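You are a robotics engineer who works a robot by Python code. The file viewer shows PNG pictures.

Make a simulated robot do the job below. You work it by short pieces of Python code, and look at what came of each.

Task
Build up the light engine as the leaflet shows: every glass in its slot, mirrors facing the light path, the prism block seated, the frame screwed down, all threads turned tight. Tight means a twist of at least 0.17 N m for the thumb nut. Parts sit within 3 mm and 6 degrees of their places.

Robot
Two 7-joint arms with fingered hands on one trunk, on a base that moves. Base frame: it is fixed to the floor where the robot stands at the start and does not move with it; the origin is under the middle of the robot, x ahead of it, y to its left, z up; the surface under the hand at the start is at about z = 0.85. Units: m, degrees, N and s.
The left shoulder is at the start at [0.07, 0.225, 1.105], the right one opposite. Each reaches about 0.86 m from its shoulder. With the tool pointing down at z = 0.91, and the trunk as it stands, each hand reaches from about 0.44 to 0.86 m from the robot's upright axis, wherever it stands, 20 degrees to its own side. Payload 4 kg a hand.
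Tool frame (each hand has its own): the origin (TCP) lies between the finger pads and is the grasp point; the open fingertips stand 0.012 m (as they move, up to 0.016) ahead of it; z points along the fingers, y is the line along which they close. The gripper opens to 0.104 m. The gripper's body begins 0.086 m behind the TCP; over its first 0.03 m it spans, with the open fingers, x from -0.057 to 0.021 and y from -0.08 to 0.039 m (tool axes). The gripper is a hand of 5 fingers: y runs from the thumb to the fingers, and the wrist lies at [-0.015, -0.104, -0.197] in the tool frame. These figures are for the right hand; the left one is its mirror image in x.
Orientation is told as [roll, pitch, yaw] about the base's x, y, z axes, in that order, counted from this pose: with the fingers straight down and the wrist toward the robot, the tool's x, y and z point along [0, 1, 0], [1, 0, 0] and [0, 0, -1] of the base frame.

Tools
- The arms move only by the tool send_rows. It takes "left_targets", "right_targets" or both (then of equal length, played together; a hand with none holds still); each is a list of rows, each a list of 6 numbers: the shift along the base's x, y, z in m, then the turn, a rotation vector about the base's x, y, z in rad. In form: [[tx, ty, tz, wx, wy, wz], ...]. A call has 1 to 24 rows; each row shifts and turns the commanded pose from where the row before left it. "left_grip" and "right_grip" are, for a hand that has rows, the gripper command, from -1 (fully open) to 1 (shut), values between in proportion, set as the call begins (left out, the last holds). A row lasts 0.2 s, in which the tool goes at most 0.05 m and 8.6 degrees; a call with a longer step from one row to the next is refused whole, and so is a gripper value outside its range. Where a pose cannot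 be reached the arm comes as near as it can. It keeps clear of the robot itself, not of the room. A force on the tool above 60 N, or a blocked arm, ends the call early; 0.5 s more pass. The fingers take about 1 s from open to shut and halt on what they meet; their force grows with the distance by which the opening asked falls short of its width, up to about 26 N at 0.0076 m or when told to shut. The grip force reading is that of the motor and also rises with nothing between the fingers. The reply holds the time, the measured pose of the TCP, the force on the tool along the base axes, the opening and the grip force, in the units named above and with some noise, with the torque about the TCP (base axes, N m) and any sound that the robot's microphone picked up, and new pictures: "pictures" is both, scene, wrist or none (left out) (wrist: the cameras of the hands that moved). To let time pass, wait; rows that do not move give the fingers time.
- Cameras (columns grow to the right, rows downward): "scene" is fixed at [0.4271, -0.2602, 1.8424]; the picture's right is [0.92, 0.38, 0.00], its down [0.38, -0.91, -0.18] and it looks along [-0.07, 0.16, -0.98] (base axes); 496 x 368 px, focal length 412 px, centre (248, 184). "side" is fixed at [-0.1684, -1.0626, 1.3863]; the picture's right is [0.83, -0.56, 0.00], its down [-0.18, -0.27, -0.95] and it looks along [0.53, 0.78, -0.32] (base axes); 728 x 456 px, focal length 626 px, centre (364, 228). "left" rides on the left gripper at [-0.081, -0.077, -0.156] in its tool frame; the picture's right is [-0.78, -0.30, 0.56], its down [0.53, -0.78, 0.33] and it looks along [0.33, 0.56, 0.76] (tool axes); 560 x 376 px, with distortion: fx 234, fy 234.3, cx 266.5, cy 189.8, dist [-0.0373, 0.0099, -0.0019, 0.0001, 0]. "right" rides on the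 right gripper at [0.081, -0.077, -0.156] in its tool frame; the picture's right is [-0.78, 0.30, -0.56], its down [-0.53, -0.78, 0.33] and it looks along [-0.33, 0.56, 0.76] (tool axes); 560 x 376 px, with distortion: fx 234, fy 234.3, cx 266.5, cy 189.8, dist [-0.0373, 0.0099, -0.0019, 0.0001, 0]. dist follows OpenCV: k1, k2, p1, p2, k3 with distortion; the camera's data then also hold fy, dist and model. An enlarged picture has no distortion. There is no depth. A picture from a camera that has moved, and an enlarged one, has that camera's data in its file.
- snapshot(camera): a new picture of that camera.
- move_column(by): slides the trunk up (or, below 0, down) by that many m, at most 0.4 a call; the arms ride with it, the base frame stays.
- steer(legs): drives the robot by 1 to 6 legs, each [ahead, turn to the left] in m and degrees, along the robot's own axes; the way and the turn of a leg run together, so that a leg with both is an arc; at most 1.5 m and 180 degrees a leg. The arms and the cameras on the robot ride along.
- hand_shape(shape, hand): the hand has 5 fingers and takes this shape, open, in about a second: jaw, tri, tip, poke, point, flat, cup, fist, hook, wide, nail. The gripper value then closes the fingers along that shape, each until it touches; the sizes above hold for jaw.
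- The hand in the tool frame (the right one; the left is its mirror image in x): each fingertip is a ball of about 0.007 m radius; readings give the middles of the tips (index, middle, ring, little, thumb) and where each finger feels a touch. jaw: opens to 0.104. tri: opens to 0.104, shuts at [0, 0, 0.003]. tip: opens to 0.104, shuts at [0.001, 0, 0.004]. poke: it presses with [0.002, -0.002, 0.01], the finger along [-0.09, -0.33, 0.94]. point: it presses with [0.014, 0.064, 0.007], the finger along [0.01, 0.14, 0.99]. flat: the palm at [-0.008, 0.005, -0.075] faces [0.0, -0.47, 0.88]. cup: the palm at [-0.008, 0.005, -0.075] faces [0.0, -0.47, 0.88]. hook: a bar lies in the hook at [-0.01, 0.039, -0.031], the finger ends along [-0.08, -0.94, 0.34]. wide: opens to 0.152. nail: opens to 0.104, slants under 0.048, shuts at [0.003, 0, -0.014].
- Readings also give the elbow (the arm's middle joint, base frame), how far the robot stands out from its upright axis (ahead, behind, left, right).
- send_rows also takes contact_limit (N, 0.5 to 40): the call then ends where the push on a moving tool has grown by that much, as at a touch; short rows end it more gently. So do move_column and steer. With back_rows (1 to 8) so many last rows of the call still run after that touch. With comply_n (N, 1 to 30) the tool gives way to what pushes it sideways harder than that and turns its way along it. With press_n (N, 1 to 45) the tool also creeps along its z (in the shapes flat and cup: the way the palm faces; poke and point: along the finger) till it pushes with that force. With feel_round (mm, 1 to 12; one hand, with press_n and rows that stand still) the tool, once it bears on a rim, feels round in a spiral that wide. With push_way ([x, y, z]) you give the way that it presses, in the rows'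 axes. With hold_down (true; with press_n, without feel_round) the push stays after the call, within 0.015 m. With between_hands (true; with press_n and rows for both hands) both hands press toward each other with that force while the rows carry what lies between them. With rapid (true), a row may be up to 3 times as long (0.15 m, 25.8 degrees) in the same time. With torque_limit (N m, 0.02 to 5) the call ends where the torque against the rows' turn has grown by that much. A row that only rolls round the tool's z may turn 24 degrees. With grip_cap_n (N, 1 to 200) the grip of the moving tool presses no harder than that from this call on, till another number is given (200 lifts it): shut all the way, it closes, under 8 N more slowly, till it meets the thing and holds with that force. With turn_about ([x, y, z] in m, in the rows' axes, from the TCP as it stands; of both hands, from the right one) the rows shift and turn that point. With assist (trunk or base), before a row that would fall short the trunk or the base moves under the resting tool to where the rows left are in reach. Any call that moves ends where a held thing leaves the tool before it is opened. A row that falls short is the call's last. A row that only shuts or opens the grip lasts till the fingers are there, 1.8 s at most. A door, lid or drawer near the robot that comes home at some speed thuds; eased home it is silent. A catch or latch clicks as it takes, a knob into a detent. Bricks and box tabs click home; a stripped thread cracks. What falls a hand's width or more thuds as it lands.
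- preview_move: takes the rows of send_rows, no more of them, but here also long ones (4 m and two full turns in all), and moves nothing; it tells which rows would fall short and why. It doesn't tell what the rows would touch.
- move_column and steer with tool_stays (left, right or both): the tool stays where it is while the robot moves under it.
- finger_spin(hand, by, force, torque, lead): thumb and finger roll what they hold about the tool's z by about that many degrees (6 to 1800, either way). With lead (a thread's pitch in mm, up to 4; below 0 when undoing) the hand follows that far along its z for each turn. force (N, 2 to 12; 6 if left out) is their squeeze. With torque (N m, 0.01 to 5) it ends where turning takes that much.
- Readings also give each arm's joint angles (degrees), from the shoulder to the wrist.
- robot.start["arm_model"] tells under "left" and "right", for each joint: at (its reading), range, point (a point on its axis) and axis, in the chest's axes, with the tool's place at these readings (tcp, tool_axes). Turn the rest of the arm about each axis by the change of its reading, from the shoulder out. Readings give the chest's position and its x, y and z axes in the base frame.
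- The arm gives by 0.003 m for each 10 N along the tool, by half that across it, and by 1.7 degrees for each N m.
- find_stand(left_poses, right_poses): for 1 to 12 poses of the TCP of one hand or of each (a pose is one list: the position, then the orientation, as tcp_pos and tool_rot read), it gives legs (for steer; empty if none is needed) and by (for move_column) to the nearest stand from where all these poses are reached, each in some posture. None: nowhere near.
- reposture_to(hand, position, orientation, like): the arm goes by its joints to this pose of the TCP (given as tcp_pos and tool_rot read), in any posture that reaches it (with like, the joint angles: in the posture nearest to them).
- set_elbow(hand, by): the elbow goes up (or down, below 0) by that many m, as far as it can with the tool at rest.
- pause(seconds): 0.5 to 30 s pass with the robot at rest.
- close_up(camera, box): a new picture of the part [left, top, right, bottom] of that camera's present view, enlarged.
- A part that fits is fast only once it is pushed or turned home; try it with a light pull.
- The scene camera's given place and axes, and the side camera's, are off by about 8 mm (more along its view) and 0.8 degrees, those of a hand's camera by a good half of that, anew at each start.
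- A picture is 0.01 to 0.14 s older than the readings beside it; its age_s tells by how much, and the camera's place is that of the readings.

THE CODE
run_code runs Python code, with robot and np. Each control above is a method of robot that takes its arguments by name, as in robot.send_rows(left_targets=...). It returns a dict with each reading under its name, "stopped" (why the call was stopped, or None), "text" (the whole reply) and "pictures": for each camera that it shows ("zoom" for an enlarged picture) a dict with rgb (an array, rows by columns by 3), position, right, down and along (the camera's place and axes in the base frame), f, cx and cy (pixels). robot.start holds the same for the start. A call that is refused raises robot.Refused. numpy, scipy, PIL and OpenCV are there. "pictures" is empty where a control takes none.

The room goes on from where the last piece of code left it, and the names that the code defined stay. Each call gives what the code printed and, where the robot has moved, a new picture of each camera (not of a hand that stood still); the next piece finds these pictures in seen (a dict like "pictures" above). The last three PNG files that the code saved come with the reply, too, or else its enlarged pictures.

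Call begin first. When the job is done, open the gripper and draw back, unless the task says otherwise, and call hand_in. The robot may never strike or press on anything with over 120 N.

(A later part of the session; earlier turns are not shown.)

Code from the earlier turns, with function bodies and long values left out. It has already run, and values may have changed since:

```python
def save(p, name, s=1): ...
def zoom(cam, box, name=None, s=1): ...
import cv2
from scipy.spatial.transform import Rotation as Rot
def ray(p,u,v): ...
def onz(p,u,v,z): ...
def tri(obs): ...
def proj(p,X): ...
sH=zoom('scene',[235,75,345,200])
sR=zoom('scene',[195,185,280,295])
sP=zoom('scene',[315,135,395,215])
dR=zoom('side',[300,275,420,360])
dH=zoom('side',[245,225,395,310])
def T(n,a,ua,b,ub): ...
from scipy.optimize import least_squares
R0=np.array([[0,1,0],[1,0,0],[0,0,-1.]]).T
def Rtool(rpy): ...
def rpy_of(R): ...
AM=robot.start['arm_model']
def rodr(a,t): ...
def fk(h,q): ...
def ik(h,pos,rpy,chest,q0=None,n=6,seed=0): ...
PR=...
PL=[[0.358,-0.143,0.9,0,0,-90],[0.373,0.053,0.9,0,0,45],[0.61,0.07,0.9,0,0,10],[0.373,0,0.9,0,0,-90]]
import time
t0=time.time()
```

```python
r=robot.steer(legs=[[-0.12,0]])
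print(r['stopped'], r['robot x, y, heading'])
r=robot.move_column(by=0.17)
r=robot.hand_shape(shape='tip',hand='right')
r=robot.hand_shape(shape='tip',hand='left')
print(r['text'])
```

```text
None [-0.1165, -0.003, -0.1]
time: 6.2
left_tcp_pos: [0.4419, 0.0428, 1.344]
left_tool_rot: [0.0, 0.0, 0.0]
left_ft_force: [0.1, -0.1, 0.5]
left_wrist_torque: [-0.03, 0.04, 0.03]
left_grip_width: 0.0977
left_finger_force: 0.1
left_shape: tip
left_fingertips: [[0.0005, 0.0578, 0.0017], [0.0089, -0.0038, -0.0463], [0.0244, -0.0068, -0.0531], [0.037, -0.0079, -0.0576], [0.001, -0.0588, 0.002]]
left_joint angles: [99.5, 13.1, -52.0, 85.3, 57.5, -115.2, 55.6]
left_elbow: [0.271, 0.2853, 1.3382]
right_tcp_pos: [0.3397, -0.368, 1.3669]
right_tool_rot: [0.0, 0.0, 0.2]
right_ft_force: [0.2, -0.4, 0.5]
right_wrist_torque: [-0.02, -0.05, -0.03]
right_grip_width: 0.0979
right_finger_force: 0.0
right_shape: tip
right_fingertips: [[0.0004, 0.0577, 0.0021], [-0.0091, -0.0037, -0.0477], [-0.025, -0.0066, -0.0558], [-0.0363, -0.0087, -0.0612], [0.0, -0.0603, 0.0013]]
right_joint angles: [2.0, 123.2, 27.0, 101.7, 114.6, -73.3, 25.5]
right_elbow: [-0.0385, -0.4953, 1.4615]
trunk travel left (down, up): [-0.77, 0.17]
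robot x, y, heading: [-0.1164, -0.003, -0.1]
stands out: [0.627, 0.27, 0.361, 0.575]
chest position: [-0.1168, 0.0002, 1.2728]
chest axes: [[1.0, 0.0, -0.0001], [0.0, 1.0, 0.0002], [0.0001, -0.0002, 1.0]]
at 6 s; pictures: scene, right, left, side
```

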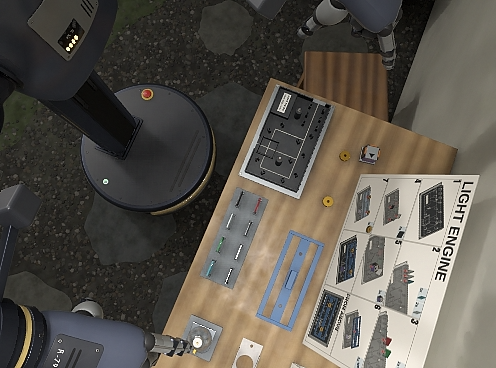

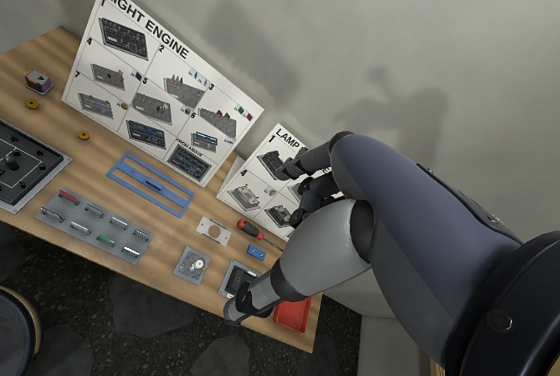

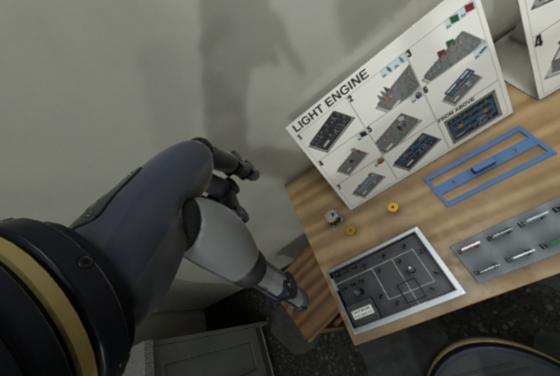

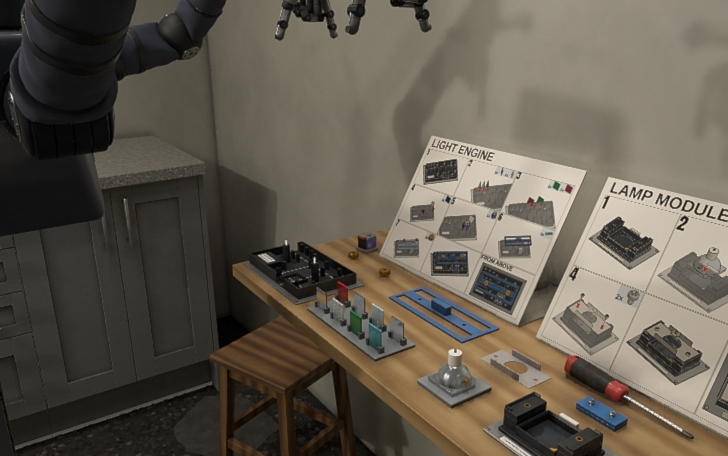

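```python
import pickle
LAST=r
def st(n=1):
    global LAST
    out=[robot.pause(seconds=0.5) for _ in range(n)]
    LAST=out[-1]; return out
def pose(h,rs=None):
    if rs is None: rs=[LAST]
    p=np.mean([x[h+'_tcp_pos'] for x in rs],0)
    R=Rot.from_matrix([Rtool(x[h+'_tool_rot']) for x in rs]).mean().as_matrix()
    return p,R
def rows_between(p0,R0_,p1,R1,step=0.03,astep=7.0,rv=None):
    d=np.array(p1)-p0
    if rv is None: rv=Rot.from_matrix(R1@R0_.T).as_rotvec()
    n=int(max(1,np.ceil(np.linalg.norm(d)/step),np.ceil(np.degrees(np.linalg.norm(rv))/astep)))
    return [list(d/n)+list(rv/n)]*n
def send(h,rows,**kw):
    global LAST
    for i in range(0,len(rows),24):
        k=dict(kw)
        if 'grip' in k: k[h+'_grip']=k.pop('grip')
        LAST=robot.send_rows(**{h+'_targets':[[float(a) for a in x] for x in rows[i:i+24]]},**k)
        if LAST['stopped']: print('STOPPED',LAST['stopped']); break
    return LAST
def show(h,r=None):
    r=r or LAST
    print(h,'pos',r[h+'_tcp_pos'],'rot',r[h+'_tool_rot'],'F',r[h+'_ft_force'],'T',r[h+'_wrist_torque'],'w',r[h+'_grip_width'],'gf',r[h+'_finger_force'],'q',np.round(r[h+'_joint angles']).astype(int).tolist(),'t',r['time'])
def goto(h,pos,rpy,step=0.03,astep=7.0,check=True,**kw):
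    p,R=pose(h); rows=rows_between(p,R,pos,Rtool(rpy),step,astep)
    return send(h,rows,**kw)
def prev(h,wps):
    p,R=pose(h); rows=[]
    for w in wps:
        R1=Rtool(w[3:]); rows.append([float(a) for a in list(np.array(w[:3])-p)+list(Rot.from_matrix(R1@R.T).as_rotvec())]); p=np.array(w[:3]); R=R1
    t=robot.preview_move(**{h+'_targets':rows})['text']; print(t)
REF={}
def zoom_at(cam,X,k=6,base=None):
    b=base or robot.start['pictures'][cam]
    H,W=b['rgb'].shape[:2]
    u,v=proj(b,X)[0]; w,hh=W/k,H/k
    u=np.clip(u,w/2,W-w/2); v=np.clip(v,hh/2,H-hh/2)
    return zoom(cam,[round(u-w/2),round(v-hh/2),round(u+w/2),round(v+hh/2)])
for cam in ['scene','side']:
    REF[cam]=[]
    for X in [(0.41,0.12,0.87),(0.41,0.04,0.87),(0.41,-0.04,0.87),(0.37,0.12,0.87),(0.37,-0.04,0.87),(0.45,0.12,0.87),(0.45,-0.04,0.87),(0.38,-0.17,0.88),(0.38,-0.28,0.88),(0.57,0.05,0.87),(0.55,-0.07,0.87),(0.54,-0.2,0.86),(0.54,-0.33,0.86)]:
        REF[cam].append(zoom_at(cam,X))
x=robot.snapshot(camera='right'); print(x.keys(), x['text']); print({k:v for k,v in x['pictures']['right'].items() if k!='rgb'})
st()
prev('left',[[0.42,0.30,1.15,0,0,-20]])
prev('right',[[0.40,-0.2,1.08,0,0,30]])
save(REF['scene'][0],'a.png',2);save(REF['side'][1],'b.png',1.5);save(REF['scene'][7],'c.png',2)
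```

```text
dict_keys(['stopped', 'text', 'taken', 'pictures']) taken
{'position': array([ 0.2614, -0.2866,  1.5228]), 'right': array([ 0.2972, -0.7754,  0.5571]), 'down': array([-0.7759, -0.5363, -0.3323]), 'along': array([ 0.5565, -0.3335, -0.761 ]), 'f': 234.0, 'cx': 266.5, 'cy': 189.8, 'fy': 234.3, 'dist': array([-0.0373,  0.0099, -0.0019,  0.0001,  0.    ]), 'model': 'radial', 'age_s': 0.128}
every row is in reach
left fingertips at the last pose, as now bent (base frame): [[0.474, 0.281, 1.148], [0.419, 0.311, 1.197], [0.422, 0.327, 1.205], [0.425, 0.338, 1.212], [0.364, 0.321, 1.148]]
every row is in reach
right fingertips at the last pose, as now bent (base frame): [[0.449, -0.171, 1.079], [0.4, -0.21, 1.128], [0.405, -0.225, 1.136], [0.409, -0.236, 1.142], [0.347, -0.23, 1.079]]
at 16 s; pictures: scene, side, a.png, b.png, c.png
```

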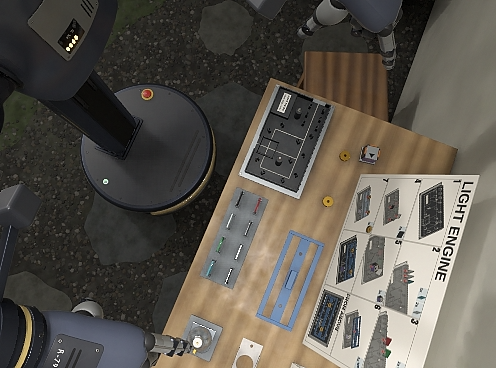

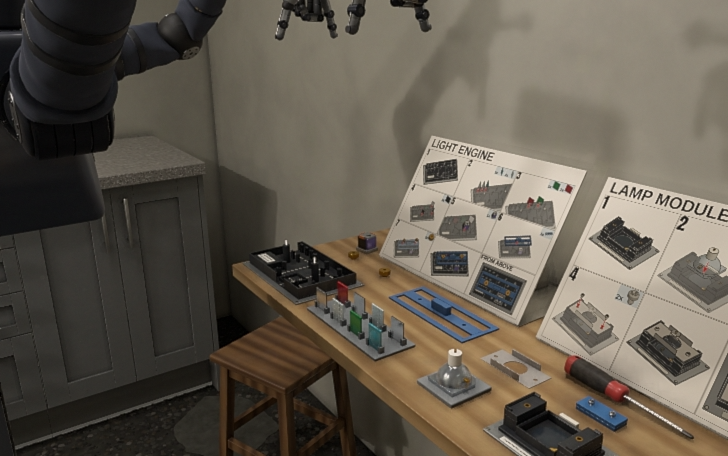

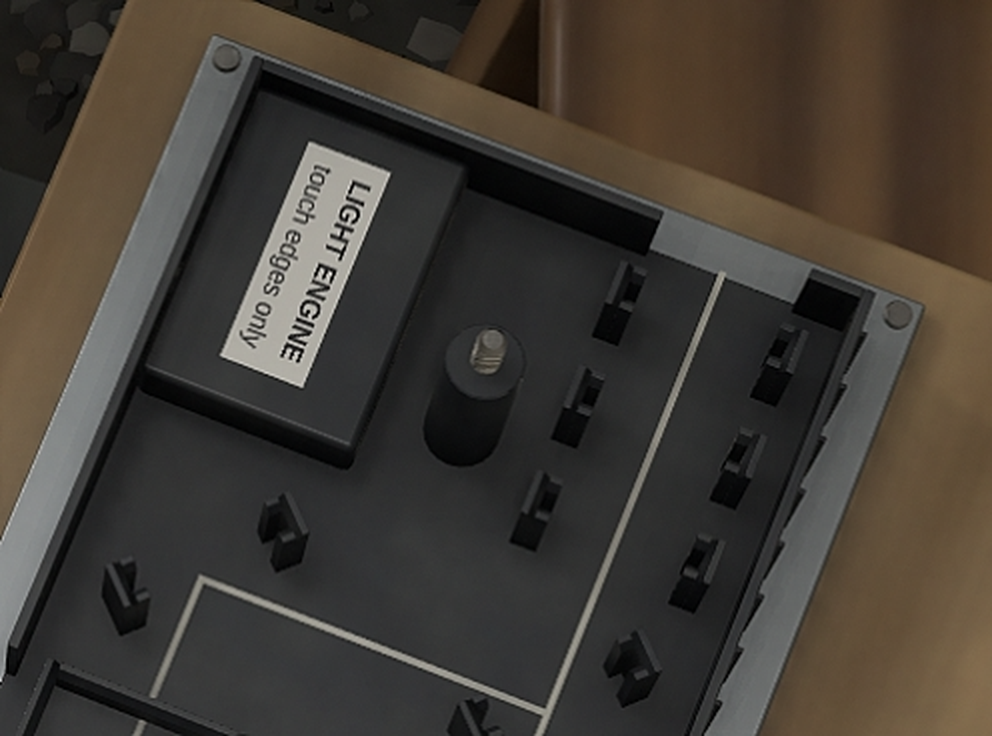

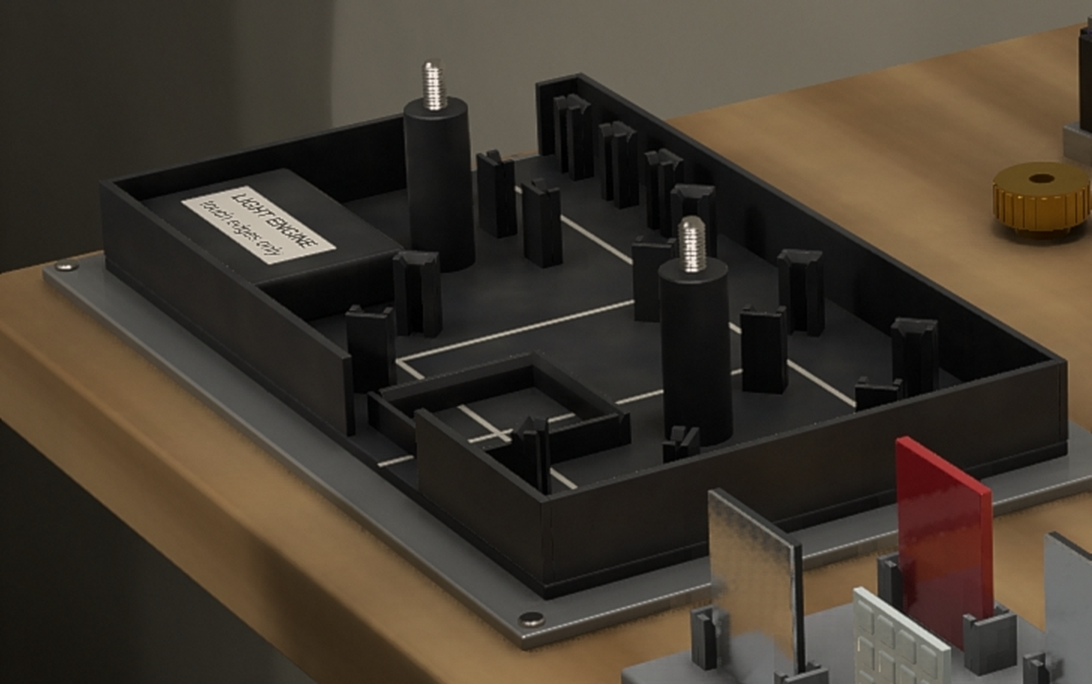

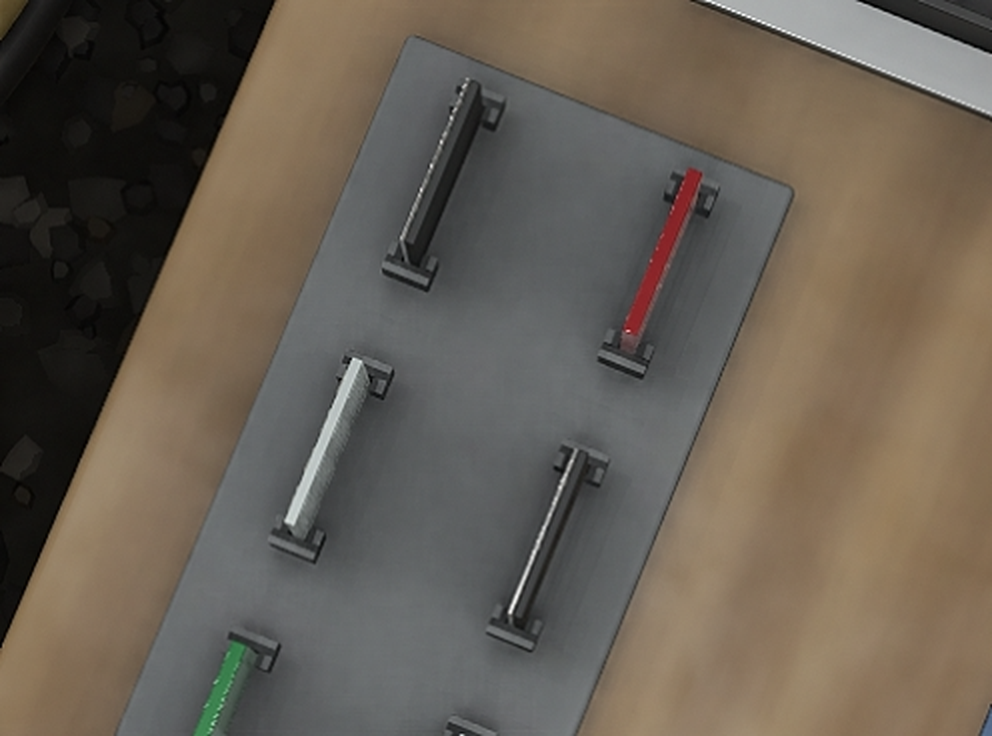

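```python
goto('left',[0.36,0.33,1.2],[0,0,-20]); show('left')
goto('right',[0.40,-0.2,1.08],[0,0,30]); show('right')
goto('right',[0.42,-0.05,1.0],[0,0,40]); show('right')
rs=st(6)
for x in rs: print(x['right_tcp_pos'],x['right_tool_rot'],x['right_ft_force'],x['right_fingertips'][0],x['right_fingertips'][4])
for i in range(3):
    p=robot.snapshot(camera='right')['pictures']['right']; print(p['position'],p['along'])
```

```text
left pos [0.3607, 0.3314, 1.1985] rot [-0.2, -0.2, -19.9] F [-0.3, -0.3, -0.2] T [0.01, 0.01, -0.04] w 0.0977 gf 0.1 q [80, 79, -57, 117, 88, -77, 18] t 20.5
right pos [0.3985, -0.1985, 1.0786] rot [0.1, 0.1, 29.8] F [-0.5, 1.1, 0.3] T [0.0, 0.0, 0.0] w 0.0979 gf 0.0 q [-43, 136, 29, 118, 81, -24, 44] t 23.6
right pos [0.4164, -0.0825, 1.0182] rot [-0.3, 0.2, 37.6] F [0.5, 0.6, 0.1] T [0.03, 0.01, 0.02] w 0.0979 gf 0.1 q [-66, 147, 48, 110, 66, -30, 56] t 25.2
[0.4161, -0.0825, 1.0183] [-0.2, 0.1, 37.6] [-0.4, -0.4, 0.3] [0.0004, 0.0577, 0.0021] [0.0, -0.0603, 0.0013]
[0.4162, -0.0824, 1.0183] [-0.2, 0.1, 37.6] [0.6, 0.4, 1.1] [0.0004, 0.0577, 0.0021] [0.0, -0.0603, 0.0013]
[0.4163, -0.0824, 1.0183] [-0.2, 0.1, 37.6] [-0.4, -0.8, 0.0] [0.0004, 0.0577, 0.0021] [0.0, -0.0603, 0.0013]
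[0.4163, -0.0824, 1.0182] [-0.2, 0.1, 37.6] [0.8, -0.1, 0.4] [0.0004, 0.0577, 0.0021] [0.0, -0.0603, 0.0013]
[0.4163, -0.0824, 1.0183] [-0.2, 0.1, 37.6] [0.4, 0.6, 0.4] [0.0004, 0.0577, 0.0021] [0.0, -0.0603, 0.0013]
[0.4163, -0.0824, 1.0183] [-0.2, 0.1, 37.6] [0.6, 0.0, -0.7] [0.0004, 0.0577, 0.0021] [0.0, -0.0603, 0.0013]
[ 0.306  -0.0651  1.1751] [ 0.644   0.071  -0.7617]
[ 0.306  -0.0651  1.1751] [ 0.644   0.071  -0.7617]
[ 0.306  -0.0651  1.1751] [ 0.644   0.071  -0.7617]
at 30 s; pictures: scene, right, left, side
```

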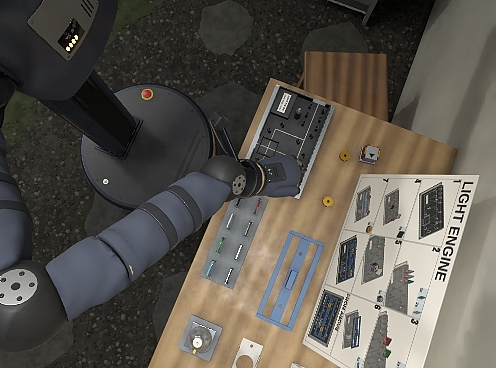

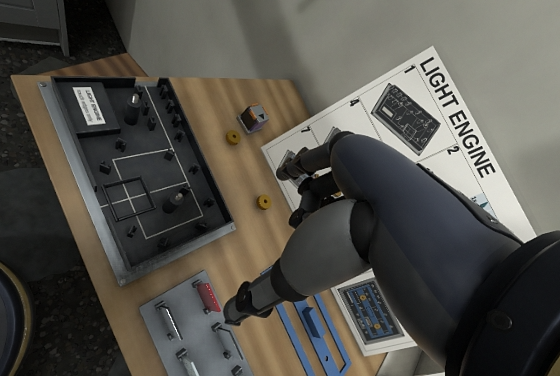

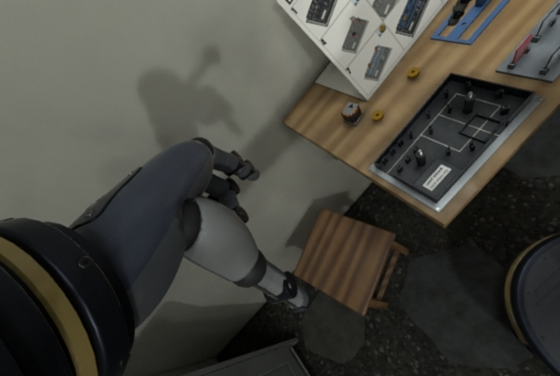

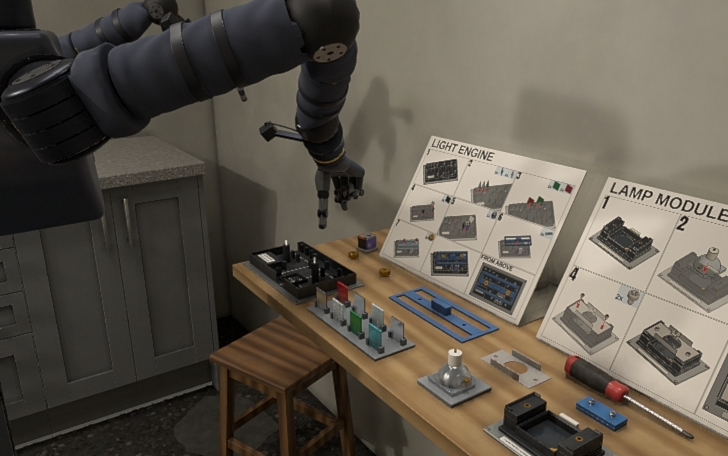

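```python
p,R=pose('right'); pc=robot.snapshot(camera='right')['pictures']['right']
print(R.T@(pc['position']-p), R.T@pc['right'],R.T@pc['down'],R.T@pc['along'])
goto('right',[0.40,-0.22,1.16],[0,0,30]); show('right')
CH=np.array(LAST['chest position'])
o=ik('right',[0.40,-0.22,1.16],[0,0,30],CH,np.array([77,35,-90,101,55,-59,52.]),n=1); print(o)
try:
    LAST=robot.reposture_to(hand='right',position=[0.40,-0.22,1.16],orientation=[0,0,30],like=[float(a) for a in o[0][1]])
    print(LAST['stopped']); show('right'); print(LAST['right_elbow'],LAST['chest position'])
except robot.Refused as e: print('refused',e)
```

```text
[ 0.0805 -0.0771 -0.1569] [-0.7768  0.296  -0.556 ] [-0.5341 -0.7775  0.3321] [-0.334   0.5549  0.7619]
right pos [0.4013, -0.2199, 1.1595] rot [0.3, -0.4, 30.6] F [0.6, 1.6, 0.2] T [-0.01, 0.02, 0.0] w 0.0979 gf 0.0 q [-42, 123, 45, 115, 98, -43, 22] t 34.1
[(np.float64(29.332974989265992), array([ 89.427 ,  62.9567, -74.2369, 114.667 ,  82.0844, -69.6782,  23.2636]))]
None
right pos [0.3989, -0.2214, 1.1607] rot [0.2, 0.1, 30.0] F [-1.0, 0.7, 0.4] T [0.0, 0.02, 0.0] w 0.0979 gf 0.0 q [86, 63, -70, 115, 81, -72, 23] t 39.3
[0.1213, -0.5094, 1.2695] [-0.118, -0.0, 1.2769]
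at 39 s; pictures: scene, right, side
```

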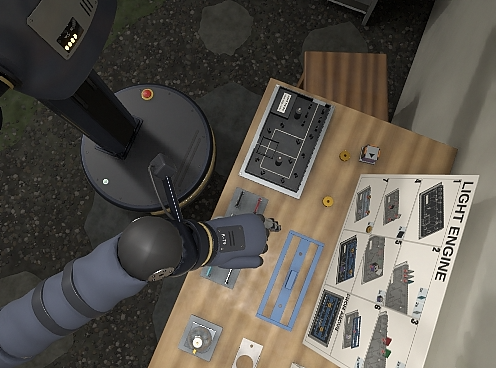

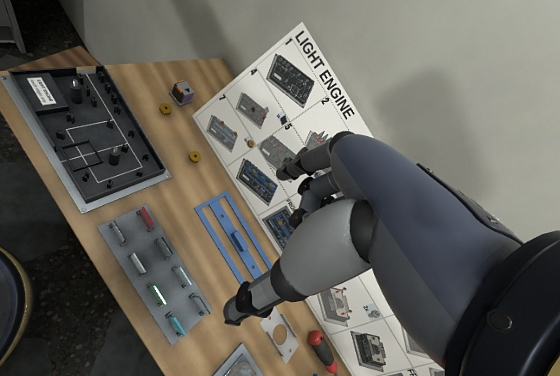

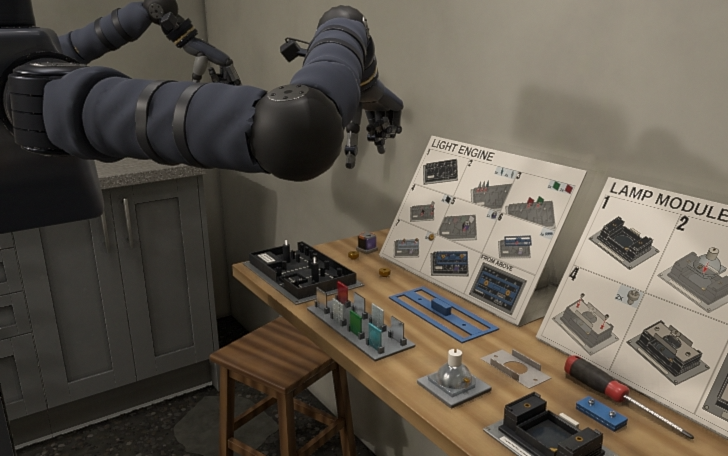

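```python
zf=0.8694
LM={'J1':onz(sH,751/2.6,497/2.6,zf),'J2':onz(sH,695/2.6,642/2.6,zf),'A':onz(sH,637/2.6,791/2.6,zf),'B':onz(sH,415/2.6,702/2.6,zf),'C':onz(sH,535/2.6,412/2.6,zf),'X':onz(sH,474/2.6,555/2.6,zf),
 'label':onz(sH,600/2.6,214/2.6,0.884),'nut1':onz(sP,526/2.6,246/2.6,0.8766),'nut2':onz(sP,324/2.6,793/2.6,0.8763),'prism':onz(sP,845/2.6,238/2.6,0.9028),'hole1':onz(sR,1193/2.6,599/2.6,0.8653)}
LM['hole2']=LM['hole1']+[0,-0.126,0]
for k in LM: print(k,LM[k])
SV=[]
def survey(h,names=None):
    st(); p,R=pose(h); full=robot.snapshot(camera=h)['pictures'][h]
    ent={'h':h,'p':p,'R':R,'full':full,'z':{},'q':LAST[h+'_joint angles']}
    for k in (names or LM):
        c=(LM[k]-full['position'])
        if c@full['along']<0.05: continue
        u,v=proj(full,LM[k])[0]
        if 20<u<540 and 20<v<356:
            kk=float(np.clip(np.linalg.norm(c)/0.06,3,6))
            ent['z'][k]=zoom_at(h,LM[k],kk,full)
    SV.append(ent); print(len(SV)-1,h,p,rpy_of(R),list(ent['z']))
for P in [[0.42,-0.2,1.02,0,0,30],[0.44,-0.22,0.99,0,0,85],[0.42,-0.07,0.98,0,0,80],[0.43,0.0,0.98,0,0,40],[0.42,-0.02,0.98,0,0,0]]:
    goto('right',P[:3],P[3:]); show('right'); survey('right')
save(SV[3]['z']['J1'],'a.png',1.5); save(SV[2]['full'],'b.png',1.5); save(SV[1]['full'],'c.png',1.5)
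```

```text
J1 [0.4449 0.0553 0.8694]
J2 [0.4456 0.004  0.8694]
A [ 0.4462 -0.0478  0.8694]
B [ 0.3708 -0.0479  0.8694]
C [0.3705 0.0552 0.8694]
X [0.3701 0.0037 0.8694]
label [0.3662 0.1198 0.884 ]
nut1 [0.5508 0.0544 0.8766]
nut2 [ 0.552  -0.0655  0.8763]
prism [0.6048 0.0712 0.9028]
hole1 [ 0.537  -0.2042  0.8653]
hole2 [ 0.537  -0.3302  0.8653]
right pos [0.4214, -0.1997, 1.0202] rot [0.3, 0.2, 30.0] F [-0.5, -0.1, 0.2] T [-0.02, -0.01, -0.02] w 0.0979 gf 0.0 q [73, 59, -79, 112, 64, -55, 27] t 42.9
0 right [ 0.4209 -0.1998  1.0205] [ 0.2  0.1 30. ] ['J1', 'J2', 'A', 'B', 'C', 'X', 'nut1', 'nut2', 'prism', 'hole1', 'hole2']
right pos [0.4413, -0.2183, 0.9905] rot [-0.2, -0.4, 85.3] F [-0.1, 1.1, 0.0] T [-0.02, -0.01, -0.03] w 0.0979 gf 0.1 q [70, 50, -75, 82, 110, -67, -62] t 48.3
1 right [ 0.441  -0.2183  0.9909] [-0.3 -0.4 85.1] ['J1', 'J2', 'A', 'B', 'C', 'X', 'label', 'nut1', 'nut2', 'prism', 'hole1']
right pos [0.421, -0.0689, 0.9761] rot [0.0, 0.4, 79.9] F [-0.4, 0.8, -0.4] T [-0.03, -0.02, 0.03] w 0.0979 gf 0.1 q [72, 37, -82, 91, 95, -55, -33] t 53.5
2 right [ 0.4208 -0.0693  0.9763] [ 0.1  0.3 79.9] ['J1', 'J2', 'A', 'B', 'C', 'X', 'label', 'nut1', 'nut2', 'prism']
right pos [0.4293, -0.0023, 0.9823] rot [-0.4, -0.5, 40.1] F [-0.3, 0.3, 0.3] T [0.02, -0.01, -0.03] w 0.0979 gf 0.1 q [73, 29, -86, 101, 53, -58, 38] t 58.5
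3 right [ 0.4294 -0.0023  0.9824] [-0.4 -0.4 40.2] ['J1', 'J2', 'A', 'B', 'C', 'X', 'label', 'nut1', 'nut2', 'prism', 'hole1']
right pos [0.4184, -0.019, 0.979] rot [0.2, -0.1, -0.3] F [-0.7, -0.3, -0.1] T [-0.03, 0.01, -0.01] w 0.0979 gf 0.0 q [70, 23, -84, 105, 35, -86, 81] t 63.7
4 right [ 0.4184 -0.0189  0.979 ] [0.1 0.  0. ] ['J1', 'J2', 'A', 'B', 'C', 'X', 'label', 'nut1', 'nut2', 'prism', 'hole1', 'hole2']
at 67 s; pictures: scene, right, side, a.png, b.png, c.png
```

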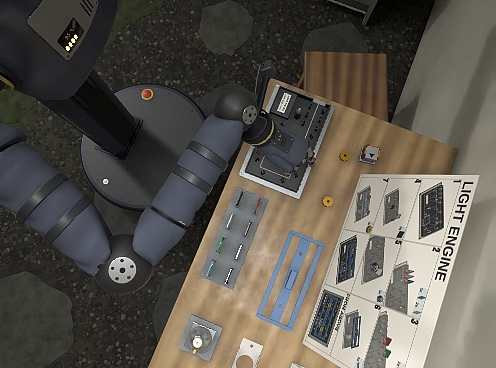

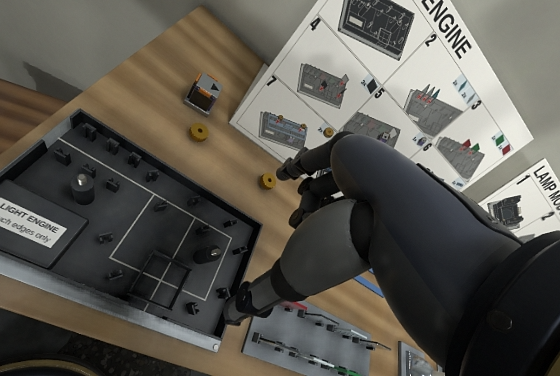

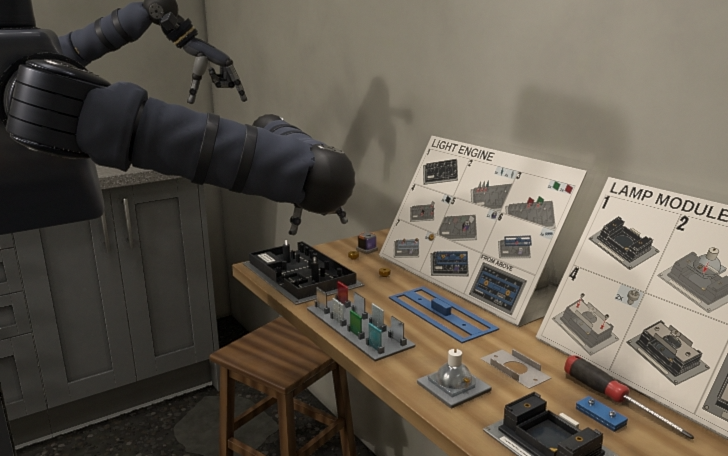

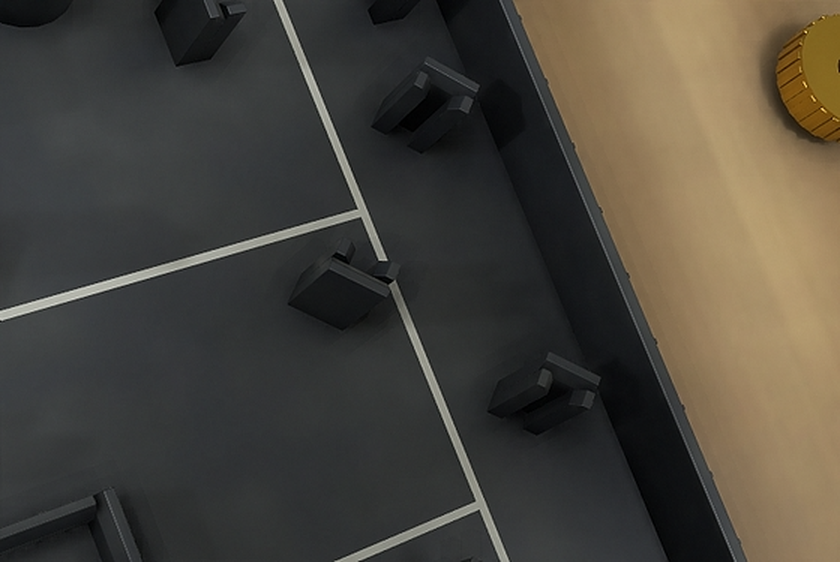

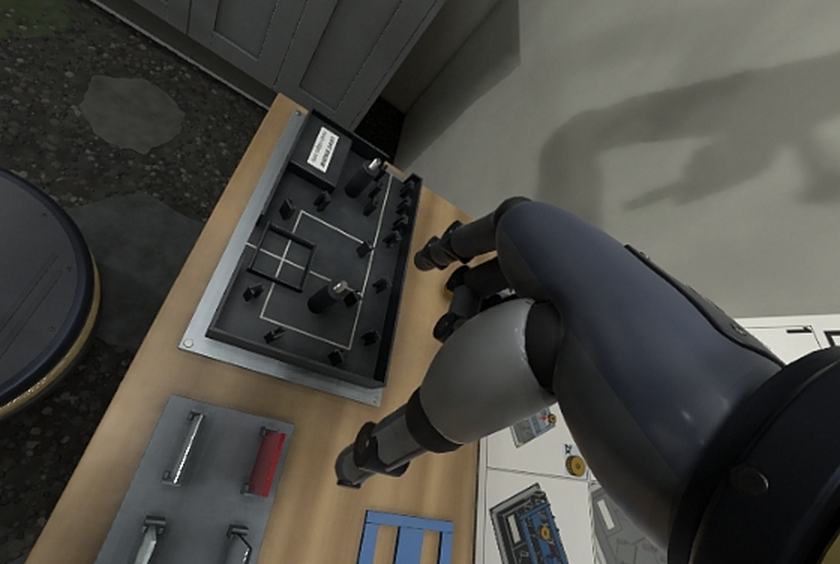

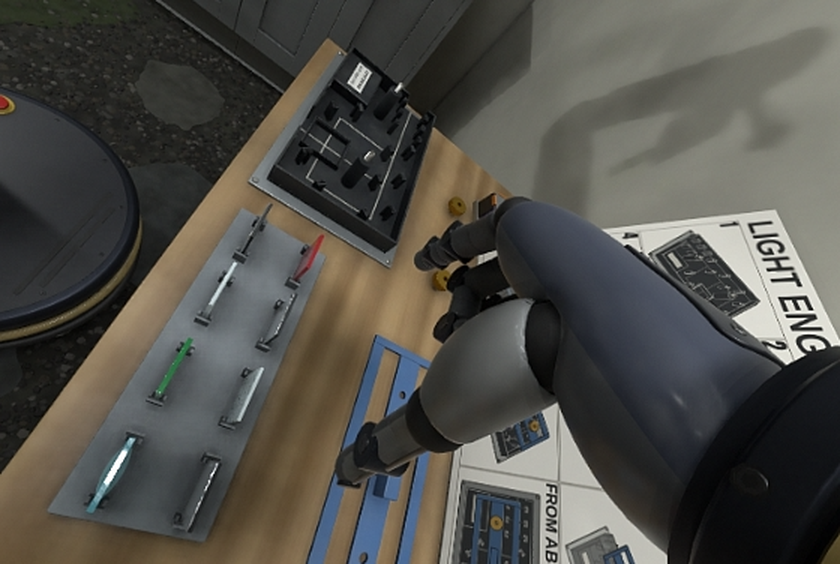

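```python
PS=[[0.41,-0.02,1.0,0,0,-40],[0.42,0.02,1.03,0,-22,10],[0.44,0.06,1.0,0,0,15],[0.44,0.02,1.04,25,0,40],[0.42,-0.04,1.04,0,20,50],[0.42,-0.08,1.04,-20,0,50],[0.44,-0.12,1.0,0,0,55]]
prev('right',PS)
```

```text
every row is in reach
right fingertips at the last pose, as now bent (base frame): [[0.474, -0.072, 0.998], [0.445, -0.128, 1.047], [0.457, -0.14, 1.055], [0.465, -0.148, 1.061], [0.406, -0.169, 0.999]]
at 70 s; pictures: scene, side
```

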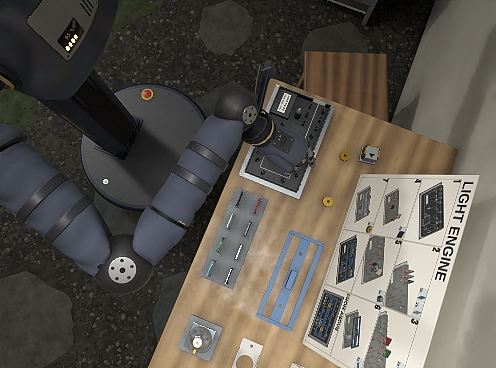

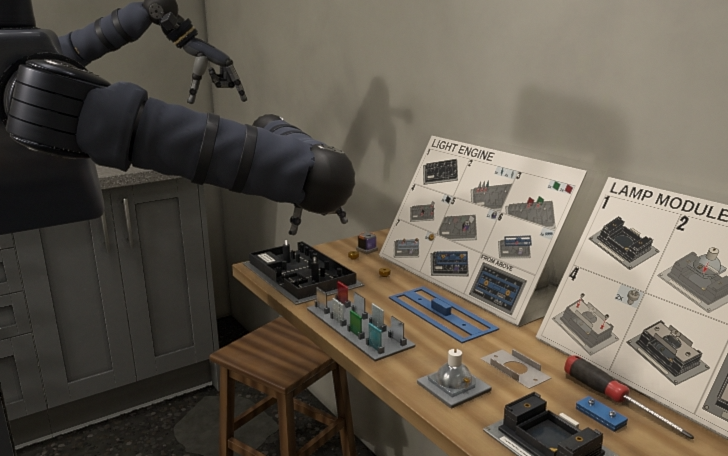

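```python
for P in PS:
    goto('right',P[:3],P[3:]); show('right'); survey('right')
def ortho(p,c,half=0.015,res=0.0002,z=None):
    # picture as seen from the robot: up=+x, left=+y
    n=int(round(2*half/res)) if np.isscalar(half) else None
    hx,hy=(half,half) if np.isscalar(half) else half
    nx,ny=int(round(2*hx/res))+1,int(round(2*hy/res))+1
    xs=c[0]+hx-np.arange(nx)*res; ys=c[1]+hy-np.arange(ny)*res
    XX,YY=np.meshgrid(xs,ys,indexing='ij')
    P=np.stack([XX.ravel(),YY.ravel(),np.full(XX.size,c[2] if z is None else z)],1)
    uv=proj(p,P).reshape(nx,ny,2).astype(np.float32)
    return cv2.remap(p['rgb'],uv[...,0],uv[...,1],cv2.INTER_CUBIC)
def bestref(cam,X):
    best=None
    for p in REF[cam]:
        u,v=proj(p,X)[0]; H,W=p['rgb'].shape[:2]; m=min(u,v,W-u,H-v)
        if best is None or m>best[0]: best=(m,p)
    return best[1]
names=list(LM)
rows=[]
for src in ['scene','side']+list(range(len(SV))):
    row=[]
    for k in names:
        p=bestref(src,LM[k]) if isinstance(src,str) else SV[src]['z'].get(k)
        row.append(ortho(p,LM[k],0.02,0.0004) if p is not None else np.zeros((101,101,3),np.uint8))
    rows.append(np.hstack(row))
save(np.vstack(rows),'a.png')
```

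```text
right pos [0.4099, -0.0209, 1.001] rot [0.1, 0.2, -40.3] F [-0.7, -0.1, -0.7] T [0.03, 0.01, 0.05] w 0.0979 gf 0.1 q [72, 11, -83, 96, 40, -113, 115] t 73.2
5 right [ 0.4097 -0.021   1.0008] [  0.1   0.2 -40.2] ['J1', 'J2', 'A', 'B', 'C', 'X', 'label', 'nut1', 'nut2', 'prism', 'hole1', 'hole2']
right pos [0.4216, 0.0215, 1.0304] rot [-0.2, -21.9, 10.3] F [0.1, -0.4, 0.7] T [-0.02, 0.03, 0.03] w 0.0979 gf 0.0 q [82, 22, -100, 115, 18, -81, 94] t 79.0
6 right [0.4216 0.0217 1.0305] [  0.  -21.8  10.2] ['J1', 'J2', 'A', 'C', 'X', 'label', 'nut1', 'nut2', 'prism', 'hole1', 'hole2']
right pos [0.4388, 0.0613, 1.0] rot [-0.1, -0.1, 14.7] F [0.1, 0.2, -0.1] T [-0.01, 0.0, 0.0] w 0.0979 gf 0.1 q [83, 13, -96, 94, 47, -70, 75] t 84.1
7 right [0.439  0.0612 0.9996] [ 0.  -0.1 14.7] ['J1', 'J2', 'A', 'C', 'X', 'label', 'nut1', 'nut2', 'prism', 'hole1', 'hole2']
right pos [0.4407, 0.018, 1.0395] rot [24.9, -0.2, 40.0] F [-0.6, -0.6, 0.0] T [-0.04, 0.0, 0.04] w 0.0979 gf 0.0 q [78, 30, -83, 89, 90, -47, 22] t 89.4
8 right [0.4416 0.0186 1.0383] [24.9 -0.1 39.8] ['J1', 'J2', 'A', 'C', 'X', 'label', 'nut1', 'nut2', 'prism']
right pos [0.4198, -0.0421, 1.0416] rot [-0.2, 20.2, 50.1] F [0.2, 0.3, 0.3] T [-0.02, -0.02, 0.0] w 0.0979 gf 0.0 q [90, 25, -93, 90, 86, -71, 15] t 93.8
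9 right [ 0.4193 -0.0424  1.0414] [-0.1 20.2 50.1] ['J1', 'J2', 'A', 'B', 'C', 'X', 'label', 'nut1', 'nut2', 'prism', 'hole1']
right pos [0.4199, -0.0776, 1.0405] rot [-19.8, -0.1, 49.9] F [0.0, 0.2, -0.3] T [-0.01, 0.0, -0.05] w 0.0979 gf 0.0 q [90, 39, -98, 116, 50, -60, 32] t 98.9
10 right [ 0.4202 -0.0771  1.0403] [-19.8   0.   49.9] ['J1', 'J2', 'A', 'B', 'C', 'X', 'label', 'nut1', 'nut2', 'prism', 'hole1']
right pos [0.4402, -0.1195, 0.998] rot [0.1, 0.0, 55.4] F [-0.3, -0.3, 0.9] T [0.02, -0.02, 0.0] w 0.0979 gf 0.0 q [85, 46, -97, 99, 86, -43, -3] t 103.9
11 right [ 0.4404 -0.1194  0.9979] [ 0.   0.  55.4] ['J1', 'J2', 'A', 'B', 'C', 'X', 'label', 'nut1', 'nut2', 'prism', 'hole1']
at 108 s; pictures: scene, right, side, a.png
```

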